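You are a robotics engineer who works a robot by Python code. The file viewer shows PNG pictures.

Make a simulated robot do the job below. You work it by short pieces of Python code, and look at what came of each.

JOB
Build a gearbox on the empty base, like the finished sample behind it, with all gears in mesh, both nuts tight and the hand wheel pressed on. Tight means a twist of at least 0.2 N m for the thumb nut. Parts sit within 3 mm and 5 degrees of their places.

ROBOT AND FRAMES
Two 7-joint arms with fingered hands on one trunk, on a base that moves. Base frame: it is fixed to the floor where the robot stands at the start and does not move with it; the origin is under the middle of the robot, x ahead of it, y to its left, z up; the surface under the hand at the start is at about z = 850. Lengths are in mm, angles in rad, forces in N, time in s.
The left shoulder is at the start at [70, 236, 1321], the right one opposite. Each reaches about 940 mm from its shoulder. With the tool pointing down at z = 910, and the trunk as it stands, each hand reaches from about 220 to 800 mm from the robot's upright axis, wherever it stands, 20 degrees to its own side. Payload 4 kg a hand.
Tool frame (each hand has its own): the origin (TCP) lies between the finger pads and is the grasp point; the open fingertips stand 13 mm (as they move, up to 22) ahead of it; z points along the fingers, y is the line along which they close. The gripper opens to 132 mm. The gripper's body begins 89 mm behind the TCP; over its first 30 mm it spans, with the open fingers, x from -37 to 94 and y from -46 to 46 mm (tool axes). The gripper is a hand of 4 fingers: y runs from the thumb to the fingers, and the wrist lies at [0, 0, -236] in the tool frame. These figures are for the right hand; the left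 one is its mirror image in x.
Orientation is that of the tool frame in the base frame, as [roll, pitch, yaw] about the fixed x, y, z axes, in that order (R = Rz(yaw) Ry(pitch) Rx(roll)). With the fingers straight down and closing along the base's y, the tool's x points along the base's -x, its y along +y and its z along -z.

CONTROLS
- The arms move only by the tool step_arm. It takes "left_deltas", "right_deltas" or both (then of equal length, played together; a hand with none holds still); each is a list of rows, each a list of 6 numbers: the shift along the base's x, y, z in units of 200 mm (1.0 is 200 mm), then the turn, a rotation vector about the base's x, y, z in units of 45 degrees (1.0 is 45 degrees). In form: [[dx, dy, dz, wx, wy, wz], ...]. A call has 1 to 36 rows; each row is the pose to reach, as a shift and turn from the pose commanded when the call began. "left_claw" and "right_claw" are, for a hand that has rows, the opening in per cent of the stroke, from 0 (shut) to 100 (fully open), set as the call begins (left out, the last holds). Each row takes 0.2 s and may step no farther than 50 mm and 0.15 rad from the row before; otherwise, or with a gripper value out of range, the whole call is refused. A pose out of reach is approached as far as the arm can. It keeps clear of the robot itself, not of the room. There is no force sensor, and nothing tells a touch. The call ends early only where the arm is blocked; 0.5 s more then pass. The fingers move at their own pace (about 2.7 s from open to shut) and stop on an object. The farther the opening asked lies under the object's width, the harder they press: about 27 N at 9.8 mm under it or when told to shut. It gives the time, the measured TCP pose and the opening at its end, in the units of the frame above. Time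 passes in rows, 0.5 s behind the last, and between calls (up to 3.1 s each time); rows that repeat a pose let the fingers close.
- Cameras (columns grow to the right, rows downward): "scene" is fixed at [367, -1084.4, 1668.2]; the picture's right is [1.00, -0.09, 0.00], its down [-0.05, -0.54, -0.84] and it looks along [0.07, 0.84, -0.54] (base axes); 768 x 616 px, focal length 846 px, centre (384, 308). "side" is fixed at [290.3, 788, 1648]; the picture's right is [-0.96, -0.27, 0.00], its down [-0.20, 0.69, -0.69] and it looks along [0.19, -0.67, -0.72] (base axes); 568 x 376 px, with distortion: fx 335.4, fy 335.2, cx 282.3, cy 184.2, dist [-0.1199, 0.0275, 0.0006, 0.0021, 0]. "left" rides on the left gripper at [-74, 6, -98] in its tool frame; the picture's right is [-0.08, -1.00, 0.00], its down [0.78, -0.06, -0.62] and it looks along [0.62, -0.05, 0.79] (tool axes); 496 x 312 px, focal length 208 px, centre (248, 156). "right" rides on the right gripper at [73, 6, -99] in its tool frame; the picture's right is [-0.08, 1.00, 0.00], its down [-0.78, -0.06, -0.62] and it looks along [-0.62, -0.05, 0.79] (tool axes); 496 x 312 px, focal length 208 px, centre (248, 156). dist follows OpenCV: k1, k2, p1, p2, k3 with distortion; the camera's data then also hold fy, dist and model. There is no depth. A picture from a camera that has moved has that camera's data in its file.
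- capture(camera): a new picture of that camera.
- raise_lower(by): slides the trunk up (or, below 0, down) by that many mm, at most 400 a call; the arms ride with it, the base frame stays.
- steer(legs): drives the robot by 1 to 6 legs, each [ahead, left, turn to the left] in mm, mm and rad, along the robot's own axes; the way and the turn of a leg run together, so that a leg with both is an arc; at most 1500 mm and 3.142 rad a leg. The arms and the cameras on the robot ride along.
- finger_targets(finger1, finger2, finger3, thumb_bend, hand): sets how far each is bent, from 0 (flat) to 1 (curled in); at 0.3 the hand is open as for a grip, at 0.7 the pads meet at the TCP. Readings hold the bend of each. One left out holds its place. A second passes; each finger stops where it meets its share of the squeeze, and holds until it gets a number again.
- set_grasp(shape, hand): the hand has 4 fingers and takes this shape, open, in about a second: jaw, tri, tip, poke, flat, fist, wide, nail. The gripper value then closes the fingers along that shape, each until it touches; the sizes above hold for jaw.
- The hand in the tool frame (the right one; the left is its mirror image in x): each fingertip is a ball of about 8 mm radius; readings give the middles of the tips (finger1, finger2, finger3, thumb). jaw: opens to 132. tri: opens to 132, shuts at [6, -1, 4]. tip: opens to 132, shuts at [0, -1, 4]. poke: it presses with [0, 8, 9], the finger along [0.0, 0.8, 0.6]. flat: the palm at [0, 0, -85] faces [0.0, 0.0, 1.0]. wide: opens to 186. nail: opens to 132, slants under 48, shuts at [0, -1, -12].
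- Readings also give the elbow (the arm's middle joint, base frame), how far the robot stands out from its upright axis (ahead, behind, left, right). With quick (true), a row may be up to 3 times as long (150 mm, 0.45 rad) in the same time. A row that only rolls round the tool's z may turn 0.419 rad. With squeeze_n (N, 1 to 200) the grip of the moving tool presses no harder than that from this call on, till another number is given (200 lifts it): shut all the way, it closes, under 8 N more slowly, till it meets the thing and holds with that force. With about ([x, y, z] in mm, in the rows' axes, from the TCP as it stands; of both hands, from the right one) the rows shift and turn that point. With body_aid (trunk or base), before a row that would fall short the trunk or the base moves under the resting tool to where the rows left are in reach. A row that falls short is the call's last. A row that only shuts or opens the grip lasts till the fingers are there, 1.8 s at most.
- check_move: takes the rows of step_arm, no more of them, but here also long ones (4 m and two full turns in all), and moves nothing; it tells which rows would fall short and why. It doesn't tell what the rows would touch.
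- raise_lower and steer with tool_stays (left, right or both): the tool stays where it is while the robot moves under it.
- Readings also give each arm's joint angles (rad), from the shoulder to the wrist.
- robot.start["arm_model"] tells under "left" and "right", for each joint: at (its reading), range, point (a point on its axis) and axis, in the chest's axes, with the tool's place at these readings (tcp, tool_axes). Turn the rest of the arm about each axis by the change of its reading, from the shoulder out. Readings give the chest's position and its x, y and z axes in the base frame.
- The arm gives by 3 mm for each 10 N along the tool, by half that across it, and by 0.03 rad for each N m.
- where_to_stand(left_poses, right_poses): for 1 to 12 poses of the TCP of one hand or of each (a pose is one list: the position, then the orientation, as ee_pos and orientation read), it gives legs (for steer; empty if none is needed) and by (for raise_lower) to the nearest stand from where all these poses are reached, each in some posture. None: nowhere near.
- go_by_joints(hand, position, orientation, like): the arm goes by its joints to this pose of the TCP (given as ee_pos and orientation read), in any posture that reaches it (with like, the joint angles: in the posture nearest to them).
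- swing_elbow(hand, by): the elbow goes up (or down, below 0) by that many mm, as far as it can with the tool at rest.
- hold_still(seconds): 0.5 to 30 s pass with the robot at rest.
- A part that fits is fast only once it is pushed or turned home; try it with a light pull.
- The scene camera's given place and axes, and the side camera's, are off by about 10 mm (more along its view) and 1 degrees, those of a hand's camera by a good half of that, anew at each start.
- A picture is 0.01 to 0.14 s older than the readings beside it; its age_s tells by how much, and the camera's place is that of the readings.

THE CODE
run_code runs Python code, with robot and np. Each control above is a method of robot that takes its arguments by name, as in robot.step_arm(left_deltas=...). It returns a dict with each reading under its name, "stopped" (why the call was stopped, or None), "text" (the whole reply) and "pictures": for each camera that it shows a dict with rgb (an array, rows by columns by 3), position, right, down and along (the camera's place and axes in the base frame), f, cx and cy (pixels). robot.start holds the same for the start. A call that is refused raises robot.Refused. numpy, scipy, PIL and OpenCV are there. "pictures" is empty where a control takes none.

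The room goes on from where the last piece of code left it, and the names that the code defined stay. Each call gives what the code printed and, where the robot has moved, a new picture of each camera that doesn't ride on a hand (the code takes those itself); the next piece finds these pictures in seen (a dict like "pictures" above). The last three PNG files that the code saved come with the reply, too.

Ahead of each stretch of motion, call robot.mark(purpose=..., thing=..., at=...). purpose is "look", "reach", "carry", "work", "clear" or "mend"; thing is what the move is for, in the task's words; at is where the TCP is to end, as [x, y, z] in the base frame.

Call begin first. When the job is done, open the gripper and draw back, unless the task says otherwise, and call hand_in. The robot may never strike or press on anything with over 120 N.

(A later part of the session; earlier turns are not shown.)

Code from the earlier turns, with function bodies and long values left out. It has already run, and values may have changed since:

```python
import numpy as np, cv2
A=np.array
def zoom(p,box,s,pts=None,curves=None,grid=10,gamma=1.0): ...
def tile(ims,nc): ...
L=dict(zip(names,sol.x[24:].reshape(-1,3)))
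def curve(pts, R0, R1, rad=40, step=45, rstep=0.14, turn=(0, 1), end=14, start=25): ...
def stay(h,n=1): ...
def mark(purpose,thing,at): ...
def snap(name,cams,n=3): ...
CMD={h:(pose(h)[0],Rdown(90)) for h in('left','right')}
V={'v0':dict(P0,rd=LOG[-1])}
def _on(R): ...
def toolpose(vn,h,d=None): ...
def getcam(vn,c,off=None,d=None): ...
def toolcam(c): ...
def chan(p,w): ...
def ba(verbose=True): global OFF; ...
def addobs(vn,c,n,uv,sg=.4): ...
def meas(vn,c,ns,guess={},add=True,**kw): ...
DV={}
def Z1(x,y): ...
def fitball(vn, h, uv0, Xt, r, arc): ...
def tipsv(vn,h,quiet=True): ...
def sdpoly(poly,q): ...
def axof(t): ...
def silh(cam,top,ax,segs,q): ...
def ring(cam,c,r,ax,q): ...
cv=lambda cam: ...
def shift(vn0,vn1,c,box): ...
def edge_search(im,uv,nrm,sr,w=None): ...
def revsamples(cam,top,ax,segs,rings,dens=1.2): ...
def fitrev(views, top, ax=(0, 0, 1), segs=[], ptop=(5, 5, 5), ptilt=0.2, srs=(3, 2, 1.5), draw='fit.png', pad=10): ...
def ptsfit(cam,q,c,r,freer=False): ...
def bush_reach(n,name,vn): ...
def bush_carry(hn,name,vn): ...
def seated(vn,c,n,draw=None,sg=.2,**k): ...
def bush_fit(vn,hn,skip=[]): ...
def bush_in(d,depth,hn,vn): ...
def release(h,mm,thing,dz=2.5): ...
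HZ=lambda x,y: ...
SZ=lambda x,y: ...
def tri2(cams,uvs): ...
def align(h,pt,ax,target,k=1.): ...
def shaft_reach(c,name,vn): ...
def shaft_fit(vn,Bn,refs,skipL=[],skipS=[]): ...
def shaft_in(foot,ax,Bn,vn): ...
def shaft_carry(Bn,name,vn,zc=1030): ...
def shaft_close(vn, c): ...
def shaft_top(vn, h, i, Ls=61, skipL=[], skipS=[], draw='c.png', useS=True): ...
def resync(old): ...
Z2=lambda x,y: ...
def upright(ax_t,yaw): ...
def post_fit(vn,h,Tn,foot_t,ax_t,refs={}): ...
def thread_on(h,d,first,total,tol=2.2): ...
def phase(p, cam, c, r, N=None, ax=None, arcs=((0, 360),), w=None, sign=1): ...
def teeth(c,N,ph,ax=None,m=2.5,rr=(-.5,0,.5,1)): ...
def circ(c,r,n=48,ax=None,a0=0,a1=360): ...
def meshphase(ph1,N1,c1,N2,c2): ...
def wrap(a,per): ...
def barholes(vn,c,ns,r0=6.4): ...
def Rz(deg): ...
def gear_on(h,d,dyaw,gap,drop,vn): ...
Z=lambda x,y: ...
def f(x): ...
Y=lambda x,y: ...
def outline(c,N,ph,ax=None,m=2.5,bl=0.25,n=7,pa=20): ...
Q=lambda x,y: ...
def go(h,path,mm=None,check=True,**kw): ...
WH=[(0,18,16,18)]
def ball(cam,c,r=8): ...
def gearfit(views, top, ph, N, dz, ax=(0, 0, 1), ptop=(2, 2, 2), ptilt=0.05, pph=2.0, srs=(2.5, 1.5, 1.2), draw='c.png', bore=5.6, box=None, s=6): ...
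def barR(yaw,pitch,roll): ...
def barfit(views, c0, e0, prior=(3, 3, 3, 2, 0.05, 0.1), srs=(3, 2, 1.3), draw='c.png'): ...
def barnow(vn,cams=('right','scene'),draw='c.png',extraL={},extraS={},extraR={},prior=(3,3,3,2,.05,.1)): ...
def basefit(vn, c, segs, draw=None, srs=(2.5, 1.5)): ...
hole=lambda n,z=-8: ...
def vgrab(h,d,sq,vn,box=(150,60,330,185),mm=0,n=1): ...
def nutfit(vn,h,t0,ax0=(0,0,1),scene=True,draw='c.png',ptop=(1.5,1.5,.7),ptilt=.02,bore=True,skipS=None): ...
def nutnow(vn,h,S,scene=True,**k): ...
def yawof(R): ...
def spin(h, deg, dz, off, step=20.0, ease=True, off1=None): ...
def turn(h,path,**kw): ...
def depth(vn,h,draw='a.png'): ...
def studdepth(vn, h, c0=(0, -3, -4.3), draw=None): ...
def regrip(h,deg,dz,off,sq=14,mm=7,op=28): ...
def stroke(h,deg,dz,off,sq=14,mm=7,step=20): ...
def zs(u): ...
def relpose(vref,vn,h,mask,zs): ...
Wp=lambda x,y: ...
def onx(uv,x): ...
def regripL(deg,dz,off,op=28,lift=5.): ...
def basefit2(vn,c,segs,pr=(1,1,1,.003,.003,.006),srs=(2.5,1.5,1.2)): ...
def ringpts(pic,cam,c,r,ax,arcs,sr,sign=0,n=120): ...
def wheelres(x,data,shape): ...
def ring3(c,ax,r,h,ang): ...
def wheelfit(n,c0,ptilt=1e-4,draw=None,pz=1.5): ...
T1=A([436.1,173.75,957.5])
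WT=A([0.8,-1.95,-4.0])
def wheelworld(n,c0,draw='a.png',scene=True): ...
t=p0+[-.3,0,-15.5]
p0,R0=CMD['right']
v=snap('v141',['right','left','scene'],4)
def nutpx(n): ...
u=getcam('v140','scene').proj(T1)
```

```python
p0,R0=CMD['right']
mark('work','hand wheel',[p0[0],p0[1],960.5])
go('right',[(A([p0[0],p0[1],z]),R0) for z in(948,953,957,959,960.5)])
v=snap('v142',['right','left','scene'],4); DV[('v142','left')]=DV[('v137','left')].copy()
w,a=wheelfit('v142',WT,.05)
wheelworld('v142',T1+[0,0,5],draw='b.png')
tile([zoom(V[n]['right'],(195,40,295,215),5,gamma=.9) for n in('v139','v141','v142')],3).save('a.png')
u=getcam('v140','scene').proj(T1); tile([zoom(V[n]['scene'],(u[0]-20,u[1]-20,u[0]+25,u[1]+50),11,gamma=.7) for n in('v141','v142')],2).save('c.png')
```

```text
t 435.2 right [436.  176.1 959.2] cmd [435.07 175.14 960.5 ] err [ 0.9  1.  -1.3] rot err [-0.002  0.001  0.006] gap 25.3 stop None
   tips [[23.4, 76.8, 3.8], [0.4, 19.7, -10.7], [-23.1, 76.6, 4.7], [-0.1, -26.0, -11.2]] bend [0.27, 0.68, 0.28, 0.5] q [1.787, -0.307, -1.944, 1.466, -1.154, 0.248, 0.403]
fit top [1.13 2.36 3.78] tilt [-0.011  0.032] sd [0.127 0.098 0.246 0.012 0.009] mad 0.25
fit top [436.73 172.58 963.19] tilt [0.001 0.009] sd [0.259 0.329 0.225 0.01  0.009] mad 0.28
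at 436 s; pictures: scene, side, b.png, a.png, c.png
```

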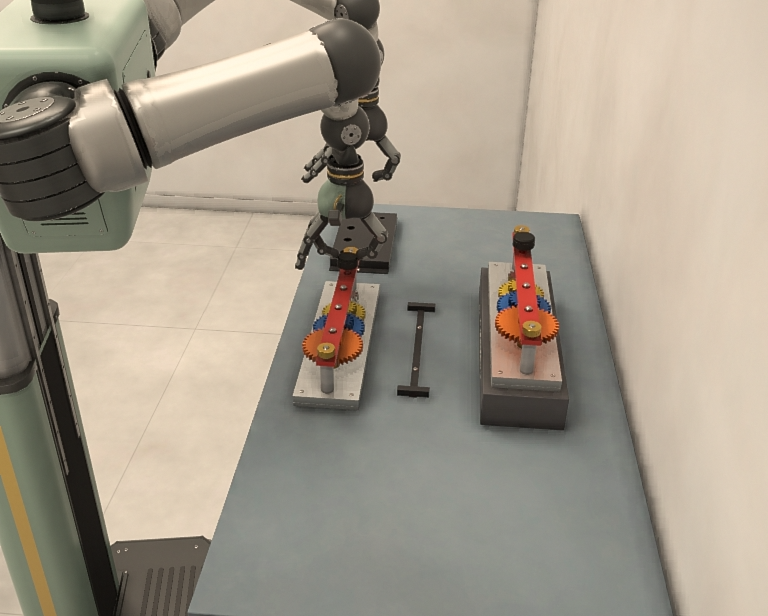

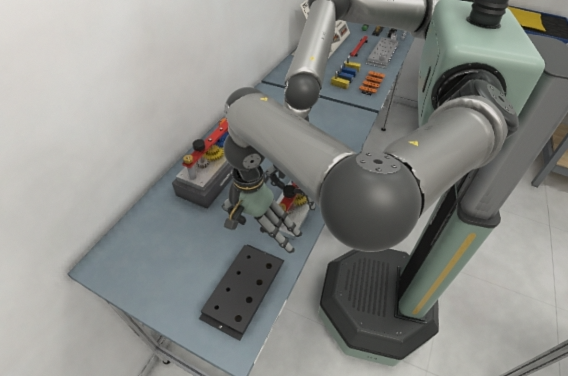

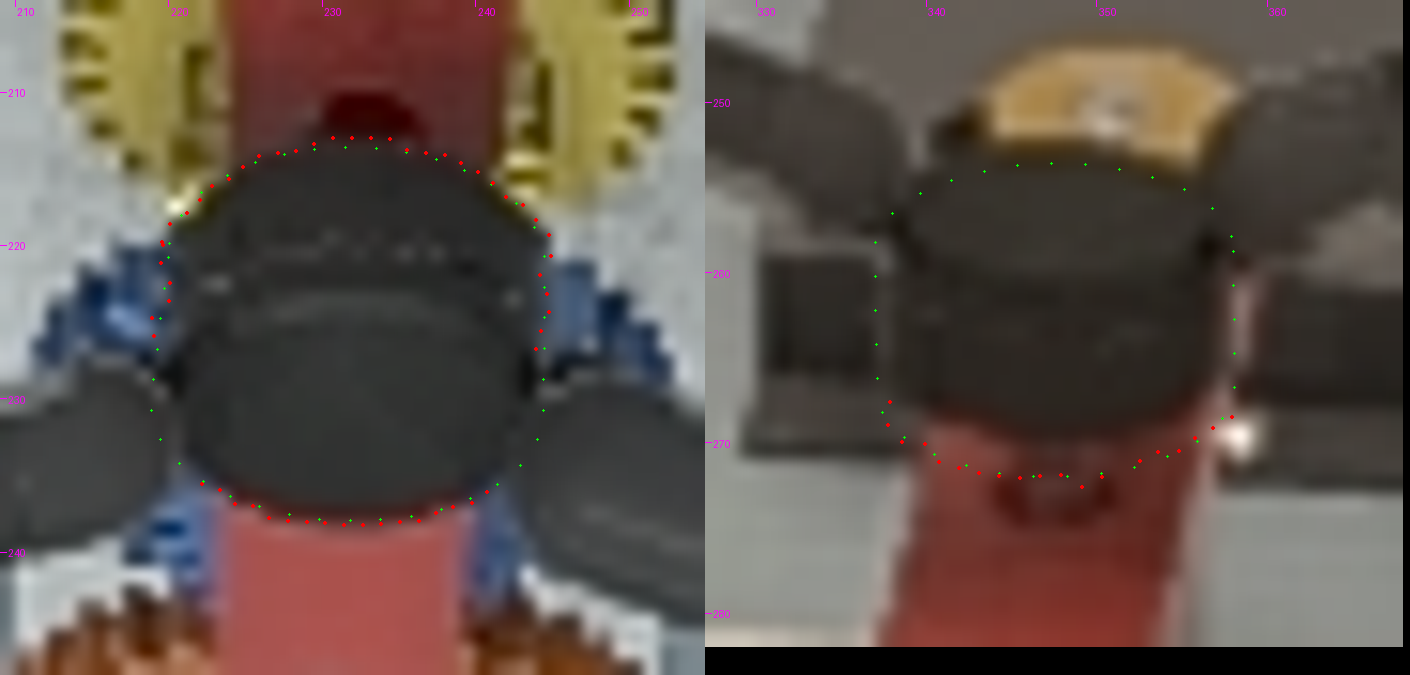

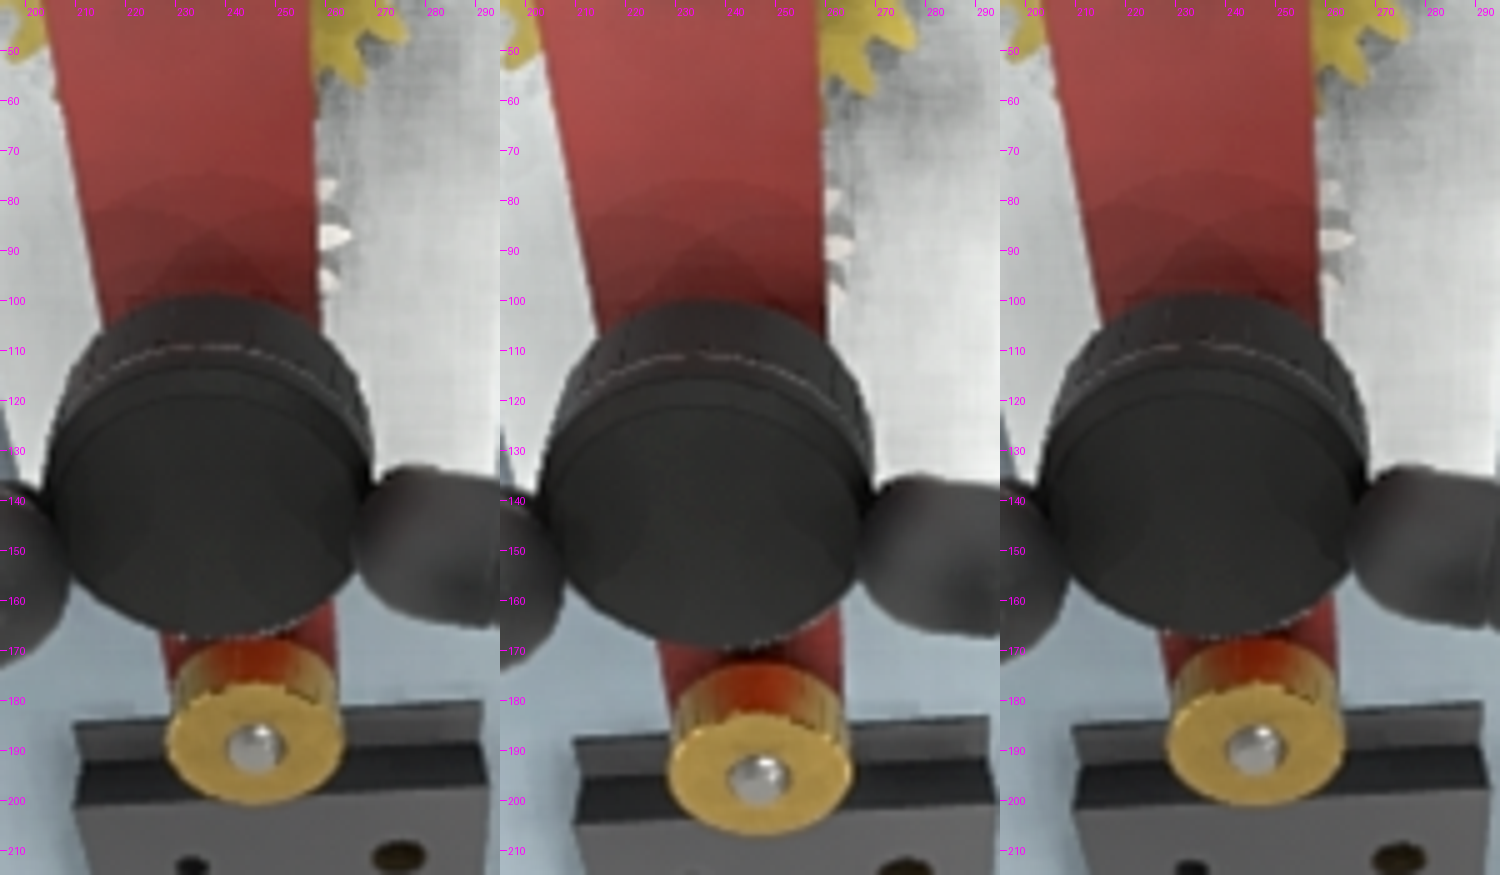

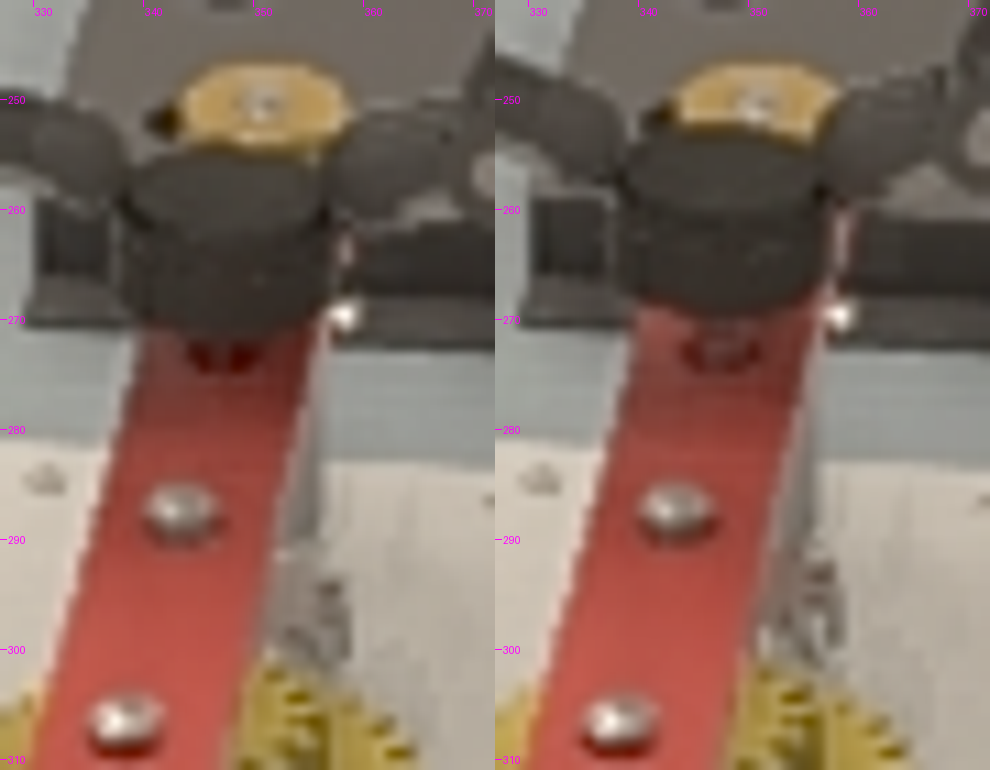

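```python
tile([zoom(V[n]['scene'],(348,284,366,308),22,gamma=1.3) for n in('v139','v140','v141','v142')],4).save('a.png')
tile([zoom(V[n]['right'],(250,45,280,110),12,gamma=2.0) for n in('v139','v140','v141','v142')],4).save('b.png')
```

```text
at 436 s; pictures: a.png, b.png
```

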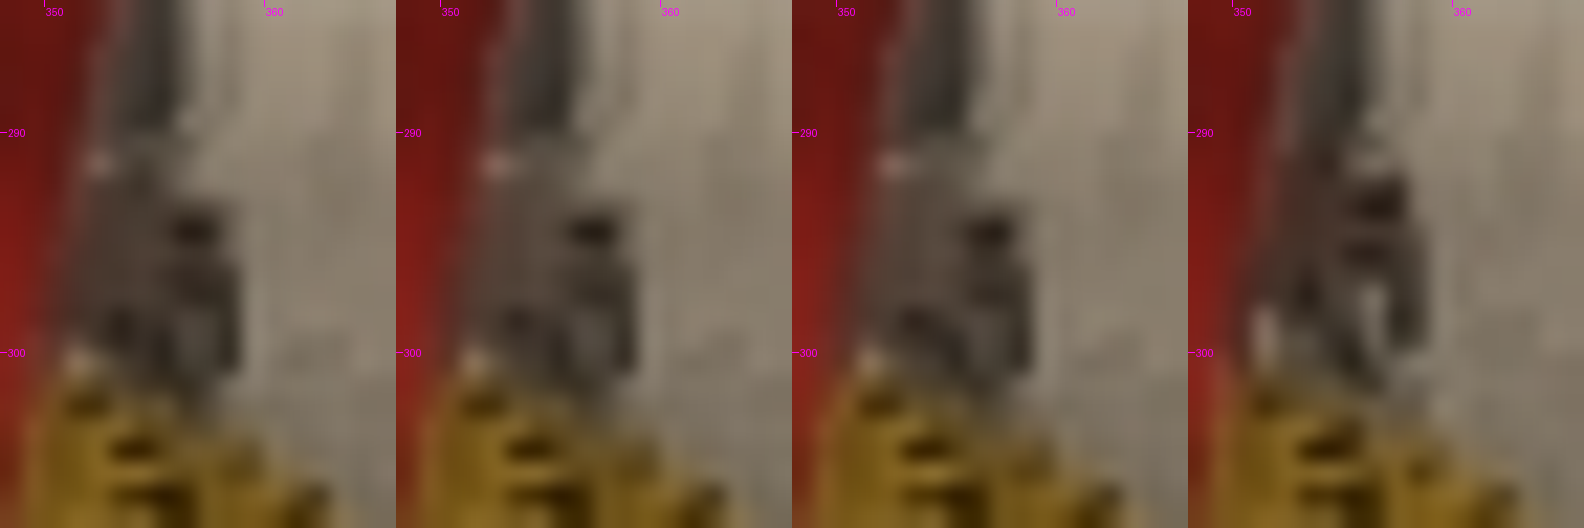

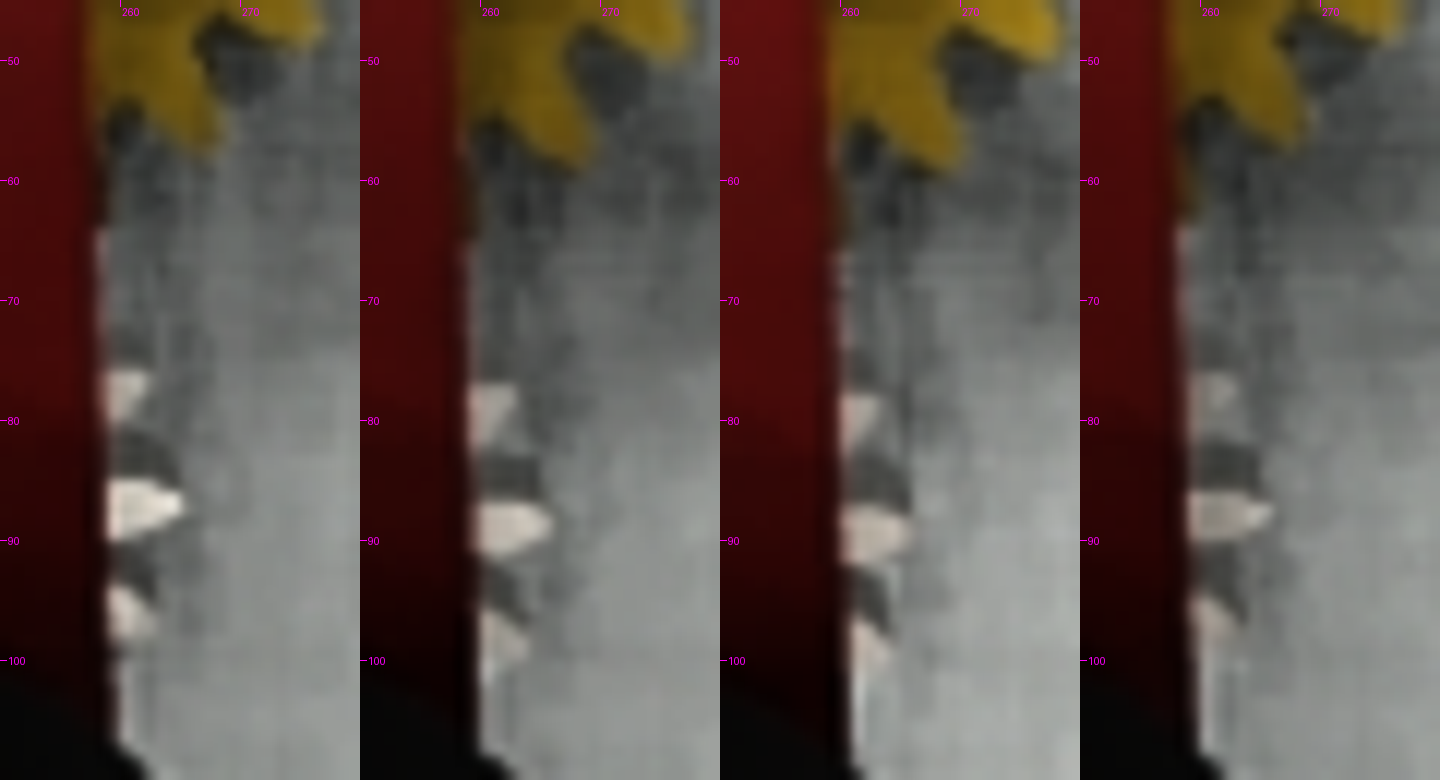

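```python
p0,R0=CMD['right']
mark('work','hand wheel',[p0[0],p0[1],956.5])
go('right',[(A([p0[0]-.4,p0[1]-.5,z]),R0) for z in(957.5,954,951,956)])
v=snap('v143',['right','left','scene'],4); DV[('v143','left')]=DV[('v137','left')].copy()
wheelworld('v143',T1+[0,0,4],draw='b.png')
tile([zoom(V[n]['scene'],(335,245,366,308),11,gamma=1.) for n in('v141','v142','v143')],4).save('a.png')
```

```text
t 436.8 right [434.  175.1 956.7] cmd [434.67 174.64 956.  ] err [-0.7  0.5  0.7] rot err [-0.002  0.001  0.006] gap 25.4 stop None
   tips [[23.4, 76.8, 3.8], [0.4, 19.7, -10.7], [-22.9, 77.3, 2.5], [-0.4, -25.6, -12.3]] bend [0.27, 0.68, 0.27, 0.5] q [1.78, -0.305, -1.948, 1.47, -1.15, 0.239, 0.403]
fit top [436.94 174.35 961.59] tilt [0.001 0.007] sd [0.223 0.284 0.198 0.009 0.009] mad 0.18
at 437 s; pictures: scene, side, b.png, a.png
```

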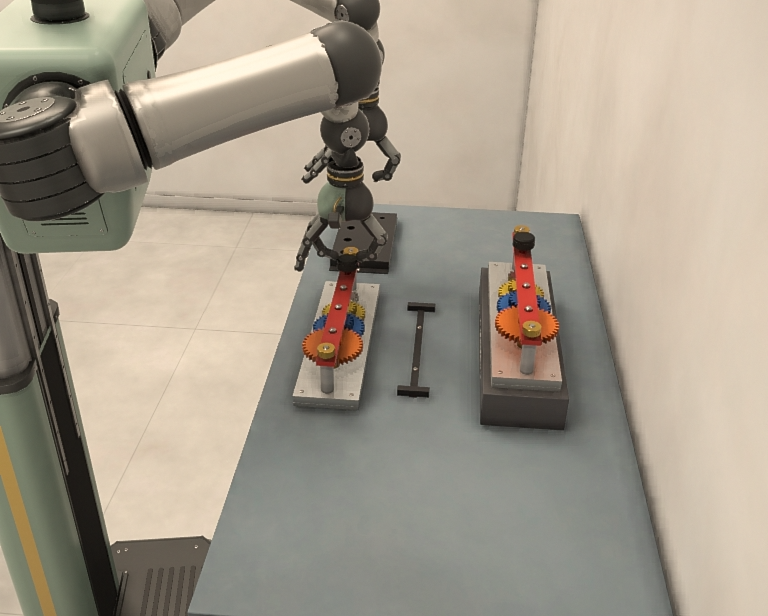

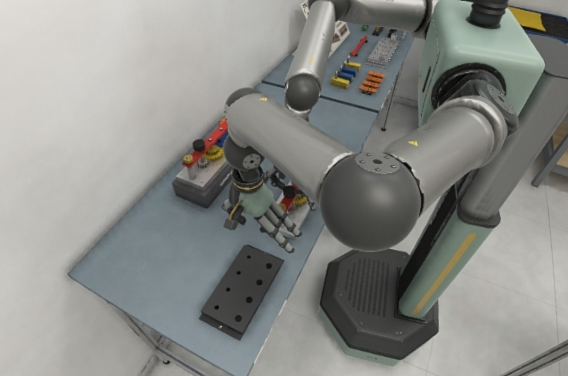

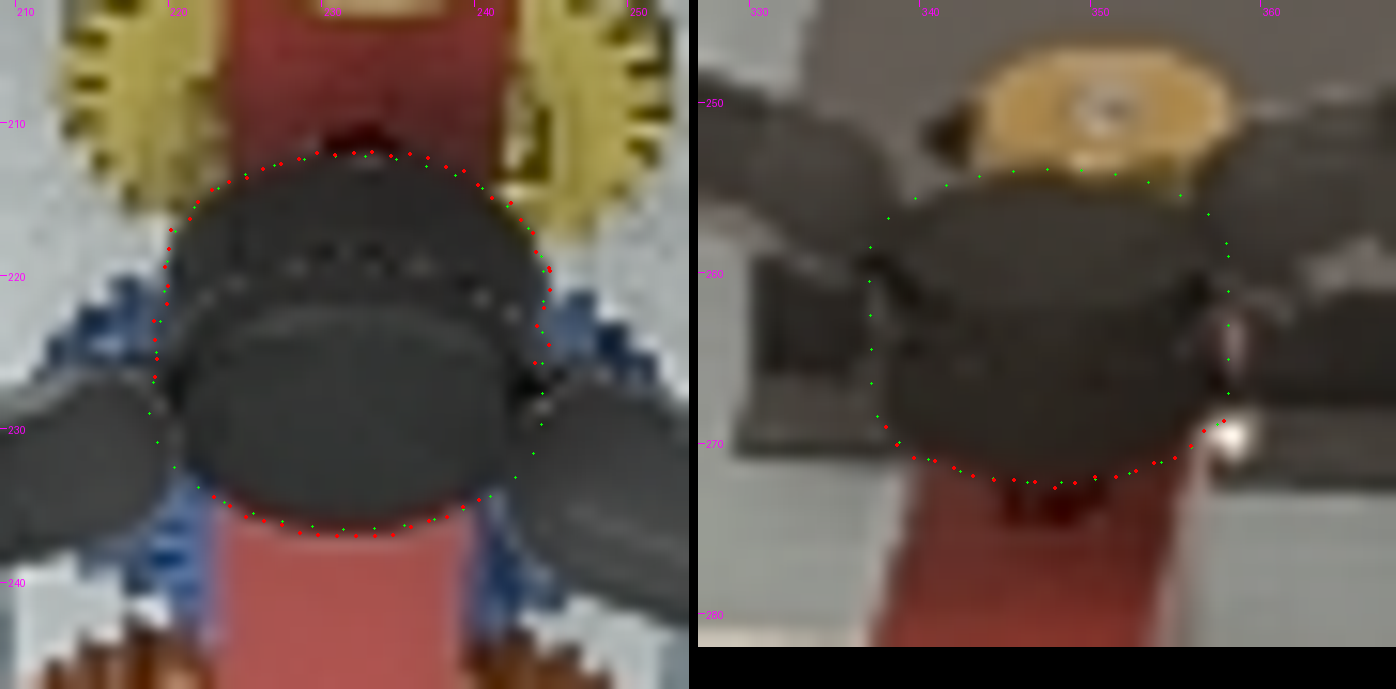

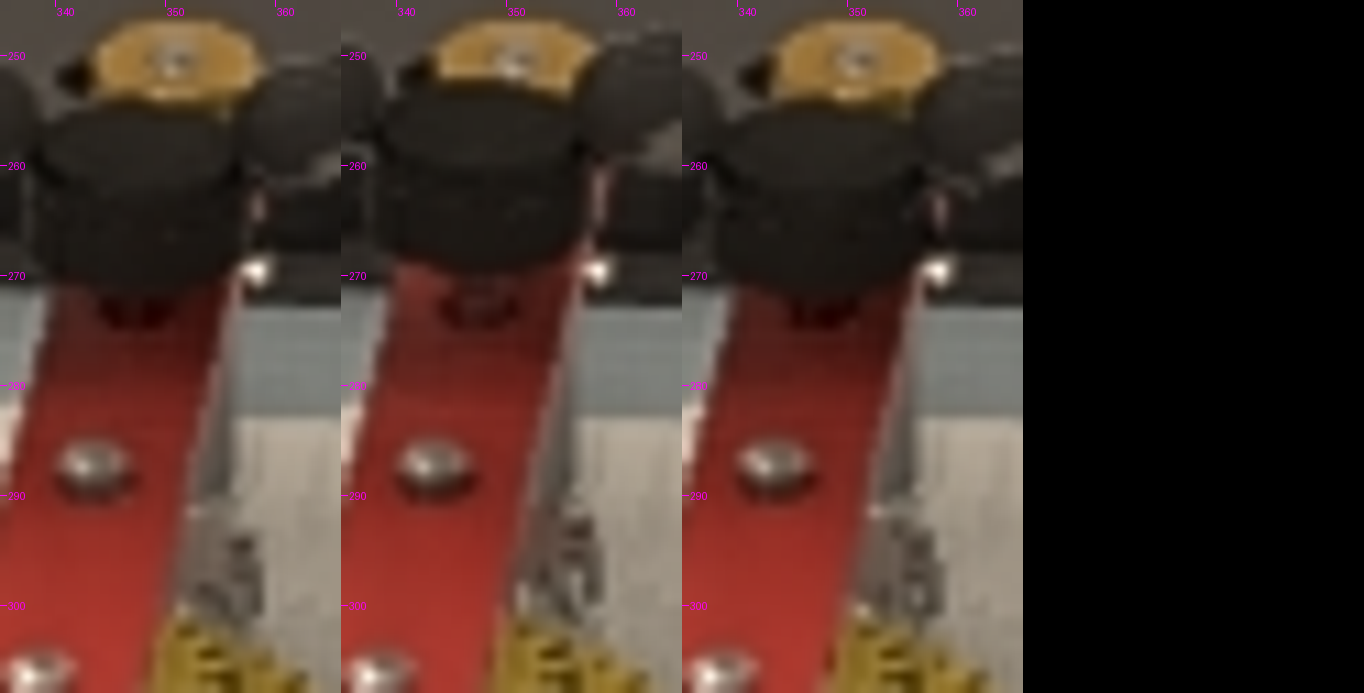

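```python
p0,R0=CMD['right']; t=A([425,120,1095.])
mark('clear','hand wheel',t)
go('right',stay('right',1),mm=50,check=False)
go('right',curve([p0,p0+[0,0,60],t],R0,R0,rad=30,start=12),mm=100)
v=snap('v144',['right','left','scene','side'],4); DV[('v144','left')]=DV[('v137','left')].copy()
zoom(v['scene'],(275,215,585,435),4.5,gamma=.9).save('a.png')
zoom(v['left'],(170,120,300,312),6,gamma=.8).save('b.png')
zoom(v['right'],(140,0,350,200),5,gamma=.9).save('c.png')
```

```text
t 438.2 right [433.7 174.9 956.6] cmd [434.67 174.64 956.  ] err [-1.   0.3  0.6] rot err [-0.001  0.002  0.005] gap 49.7 stop None
   tips [[23.3, 100.7, -10.0], [-0.2, 33.0, -10.2], [-22.7, 101.5, -10.8], [-0.1, -35.8, -10.5]] bend [0.03, 0.58, 0.03, 0.42] q [1.778, -0.305, -1.95, 1.468, -1.15, 0.239, 0.403]
t 439.7 right [ 426.1  119.6 1096.3] cmd [ 425.  120. 1095.] err [ 1.1 -0.4  1.3] rot err [-0.001  0.001  0.005] gap 97.9 stop None
   tips [[22.9, 103.2, -12.4], [-0.4, 57.4, 5.2], [-23.5, 103.5, -13.0], [1.1, -59.9, 4.7]] bend [0.01, 0.4, 0.01, 0.4] q [2.072, -0.091, -1.784, 1.744, -1.223, 0.443, 0.475]
at 440 s; pictures: scene, side, a.png, b.png, c.png
```

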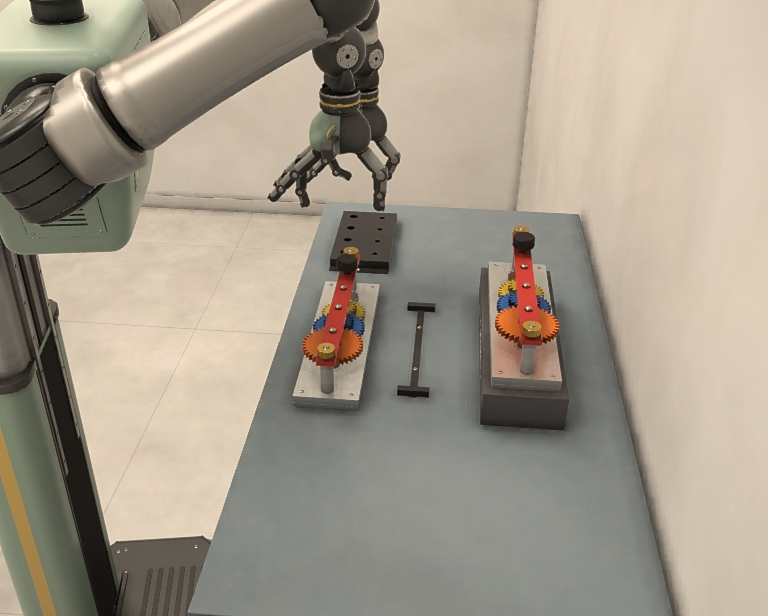

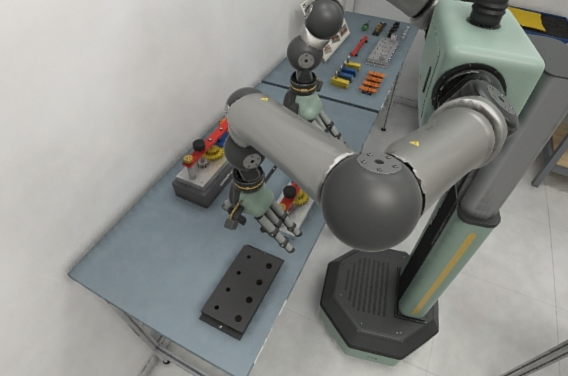

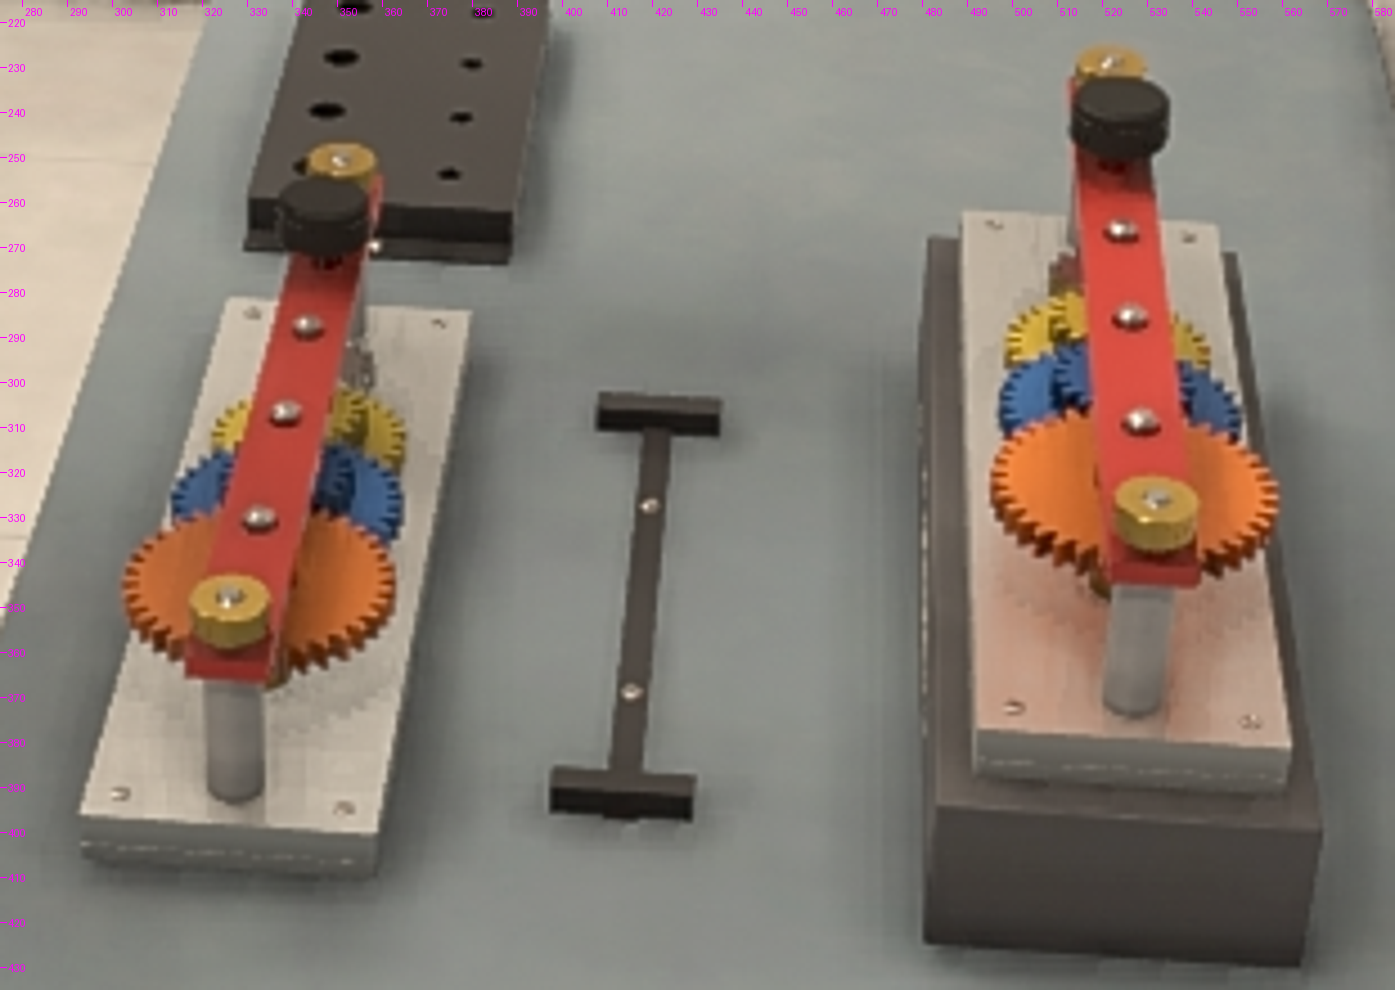

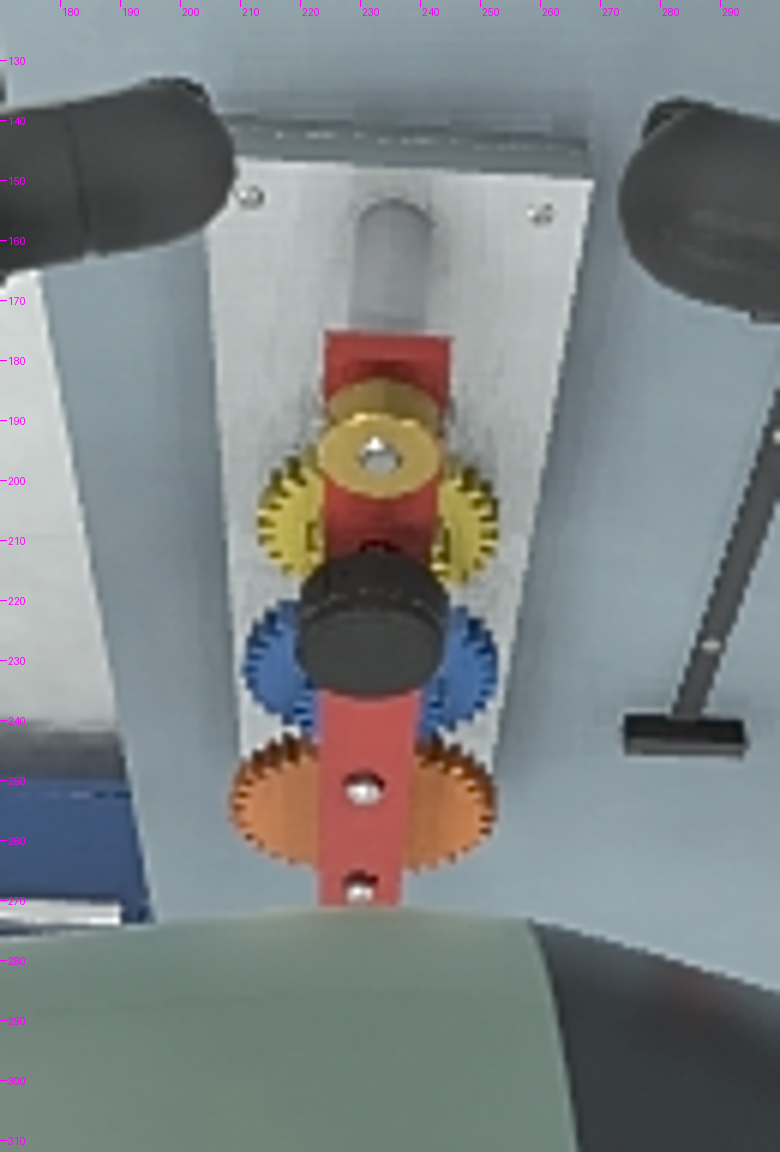

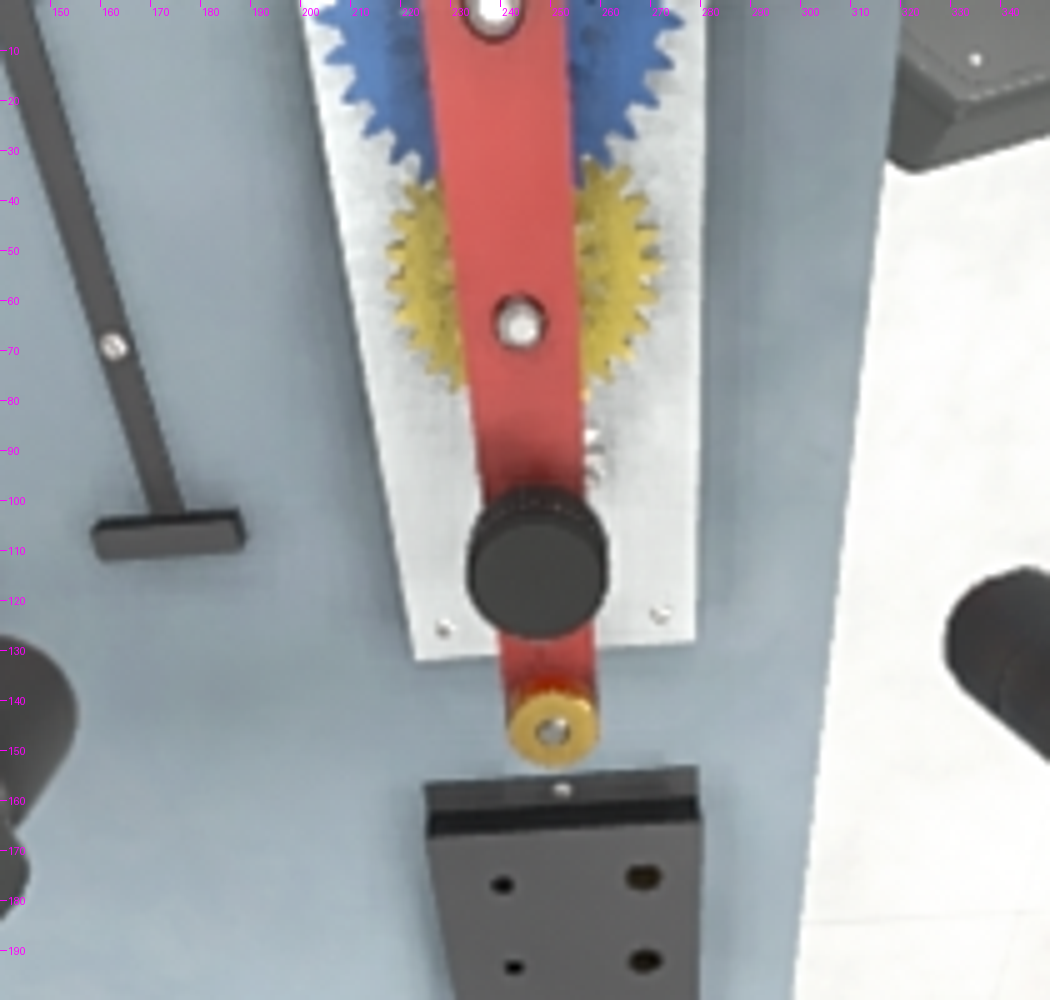

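```python
basefit2('v144','right',[('cNL','cFL',.02,.3),('cNL','cFL',.7,.98),('cNL','cNR',.005,.5),('cFL','cFR',.005,.5)],srs=(3,2,1.5,1.2),pr=(1,1,1,.002,.002,.006))
cs=getcam('v144','scene'); W0=T1+[0,0,4.1]; us=cs.proj(W0)
w,a=fitrev([dict(p=V['v144']['right'],cam=getcam('v144','right')),dict(p=V['v144']['left'],cam=getcam('v144','left')),dict(p=V['v144']['scene'],cam=cs,k=.6,skip=[(0,0,800,us[1]+9)])],W0,segs=WH,ptop=(2,2,2),ptilt=.05,srs=(2,1.5,1.2),draw='a.png')
print('wheel over base',(w[2]-869.7).round(1),'off bushing axis',(w-L['B1'])[:2].round(1),'tilt deg',np.degrees(np.arccos(a[2]/np.linalg.norm(a))).round(1))
s0=robot.start['pictures']
from PIL import Image
Image.fromarray(np.hstack([s0['scene']['rgb'][150:520,200:680],seen['scene']['rgb'][150:520,200:680]])).resize((1680,648),Image.LANCZOS).save('b.png')
Image.fromarray(np.hstack([s0['side']['rgb'],seen['side']['rgb']])).resize((1704,564),Image.LANCZOS).save('c.png')
```

```text
v144 d [-0.25  0.5   0.08] [ 1.3 -0.   2.2] mad 0.11 400
fit top [436.36 174.18 960.72] tilt [0.02  0.077] sd [0.182 0.204 0.17  0.019 0.017] mad 0.25
wheel over base 91.0 off bushing axis [ 0.6 -0. ] tilt deg 4.5
at 440 s; pictures: b.png, c.png
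```

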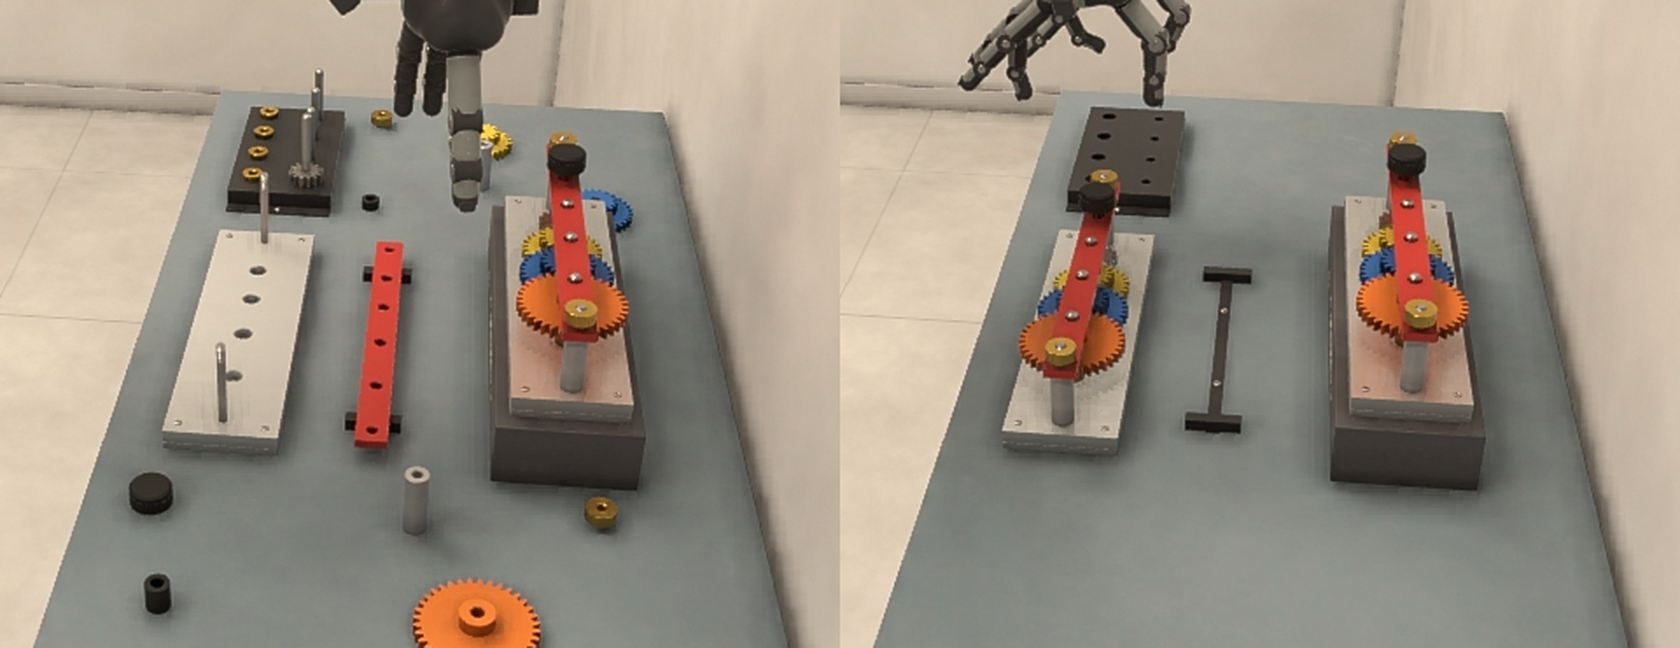

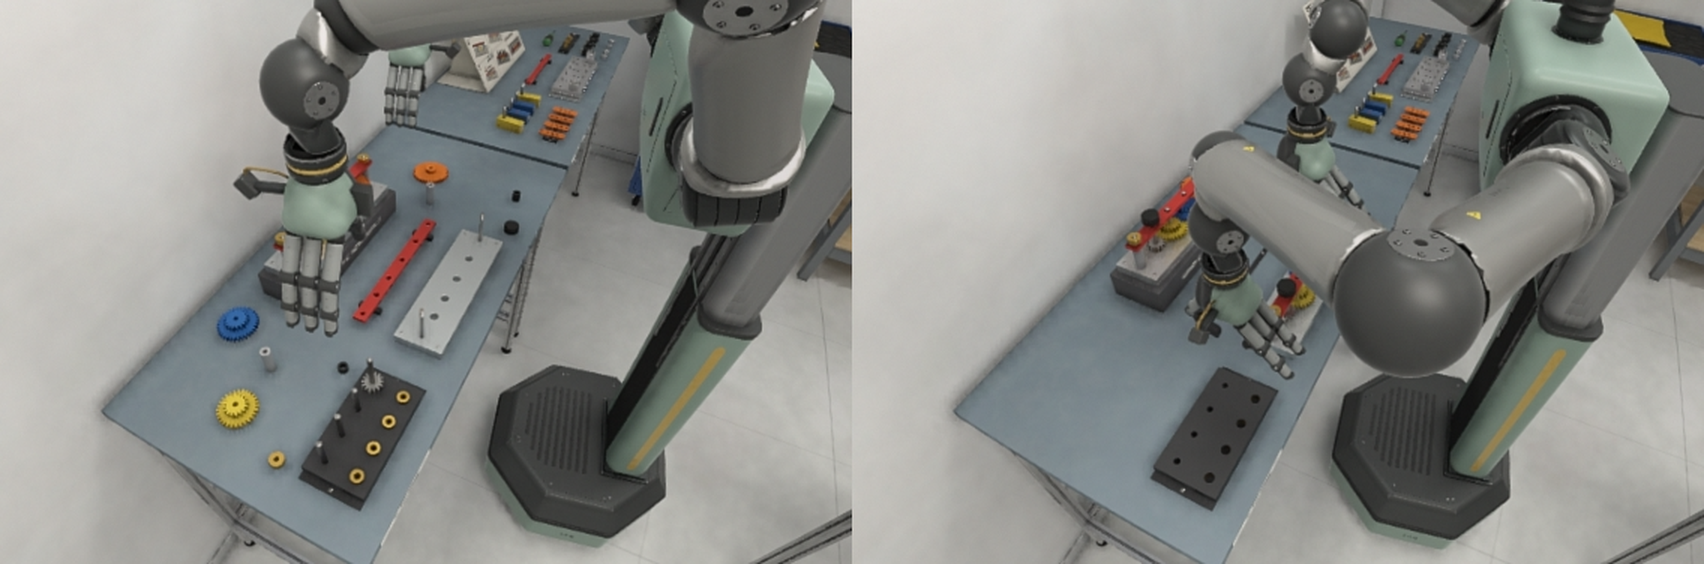

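```python
def lumV(n,c):
    p=dict(V[n][c]); g=p['f32'].max(2,keepdims=True); p['f32']=np.repeat(g,3,2); return p
WH2=[(0,16,2,17.8),(2,17.8,18,17.8)]
print('on the table (known upright):')
fitrev([dict(p=V['v133']['right'],cam=getcam('v133','right'))],A([327.8,-144,867.5]),segs=WH2,ptop=(2,2,2),ptilt=.1,srs=(2,1.5,1.2),draw=None)
fitrev([dict(p=V['v133']['right'],cam=getcam('v133','right'))],A([327.8,-144,865.5]),segs=WH,ptop=(2,2,2),ptilt=.1,srs=(2,1.5,1.2),draw=None)
print('on the shaft, close views in the open/closed hand (tool frame, tool upright):')
wheelfit('v143',WT,.1,draw='a.png'); print(toolpose('v143','right')[1][:,2].round(4))
print('final views:')
for segs,dz in((WH,0),(WH2,2)):
    for pt in(1e-4,.1):
        fitrev([dict(p=V['v144']['right'],cam=getcam('v144','right')),dict(p=V['v144']['left'],cam=getcam('v144','left'))],W0+[0,0,dz],segs=segs,ptop=(2,2,2),ptilt=pt,srs=(1.5,1.2),draw='b.png' if (dz==0 and pt<.01) else None)
tile([zoom(V['v144']['scene'],(332,245,364,280),16,gamma=.55),zoom(V['v144']['scene'],(508,223,540,258),16,gamma=.55)],2).save('c.png')
```

```text
on the table (known upright):
fit top [ 327.59 -144.77  868.47] tilt [ 0.006 -0.019] sd [0.133 0.269 0.175 0.012 0.02 ] mad 0.09
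fit top [ 327.81 -144.11  865.36] tilt [ 0.008 -0.017] sd [0.144 0.287 0.224 0.014 0.026] mad 0.1
on the shaft, close views in the open/closed hand (tool frame, tool upright):
fit top [0.91 2.4  3.43] tilt [-0.006  0.024] sd [0.135 0.099 0.243 0.013 0.009] mad 0.2
[-0.001 -0.002 -1.   ]
final views:
fit top [436.15 173.36 960.86] tilt [0. 0.] sd [0.114 0.146 0.182 0.    0.   ] mad 0.28
fit top [436.33 174.11 960.69] tilt [0.016 0.076] sd [0.202 0.245 0.172 0.022 0.021] mad 0.25
fit top [436.06 173.45 962.6 ] tilt [0. 0.] sd [0.087 0.116 0.152 0.    0.   ] mad 0.17
fit top [436.23 173.93 962.54] tilt [0.014 0.04 ] sd [0.184 0.276 0.15  0.018 0.022] mad 0.18
at 440 s; pictures: a.png, b.png, c.png
```

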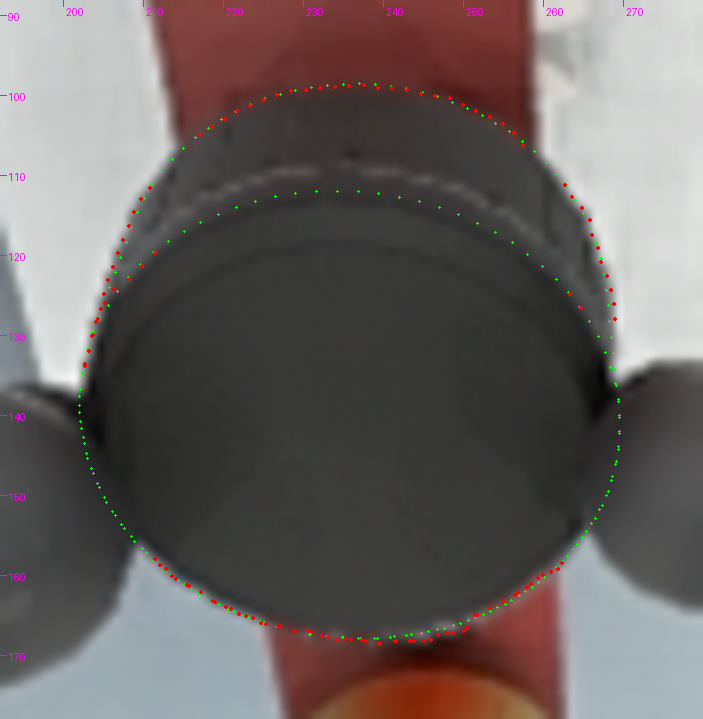

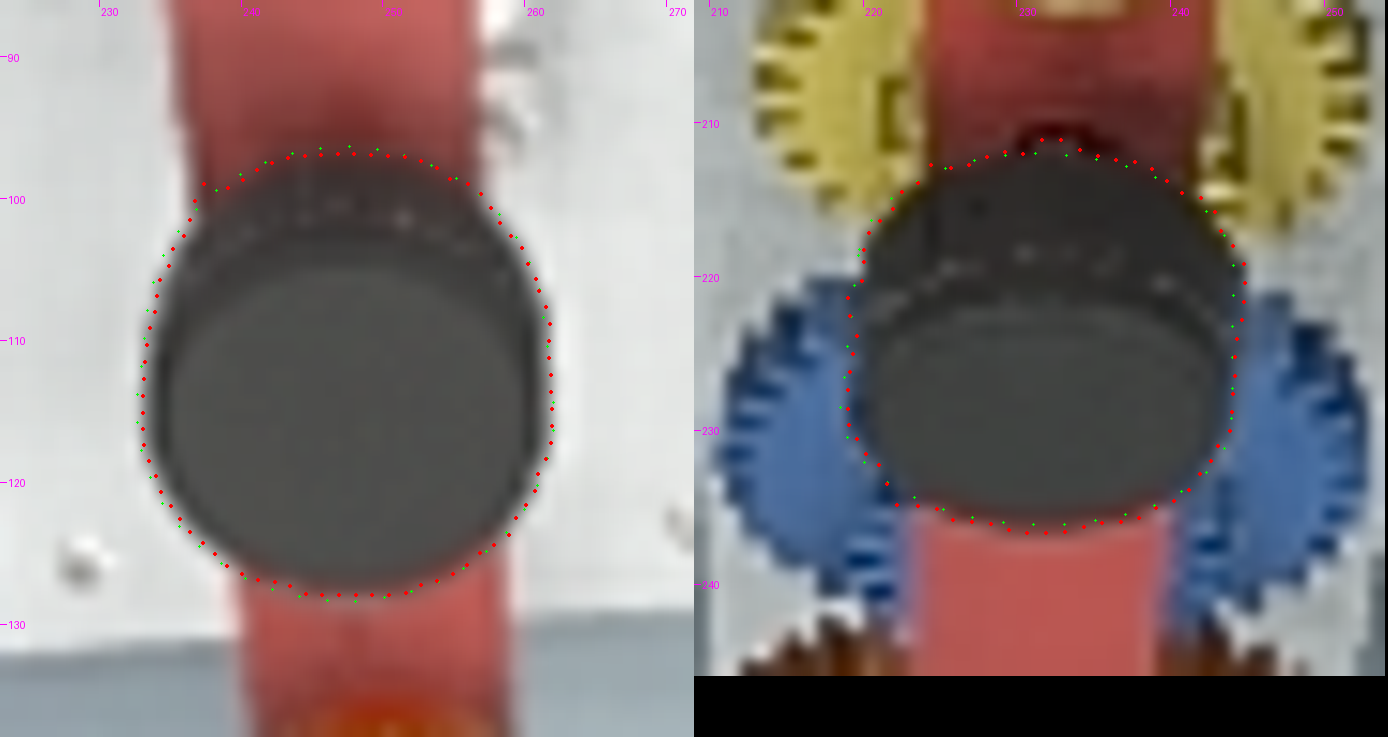

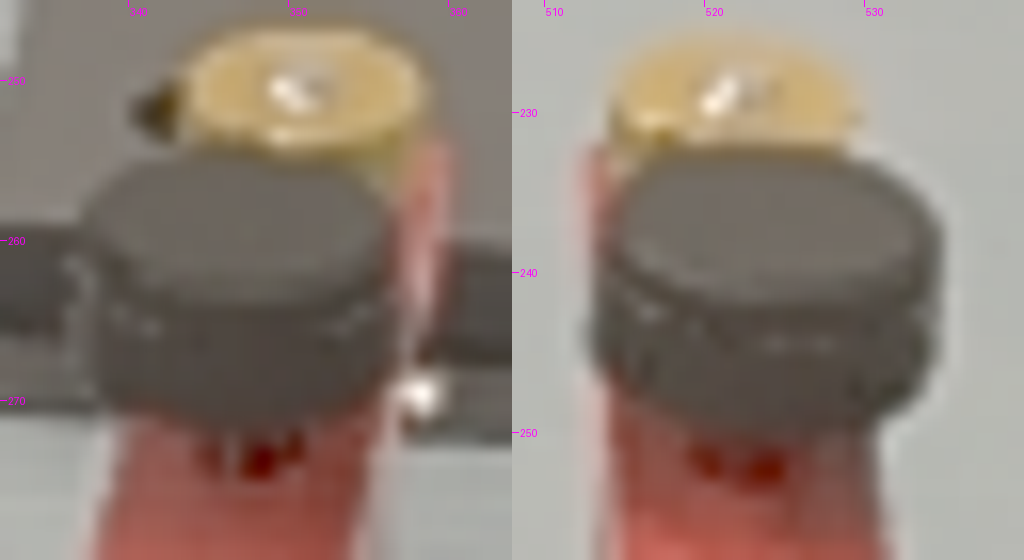

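Request:
hand_in()

```text
Handed in.
```

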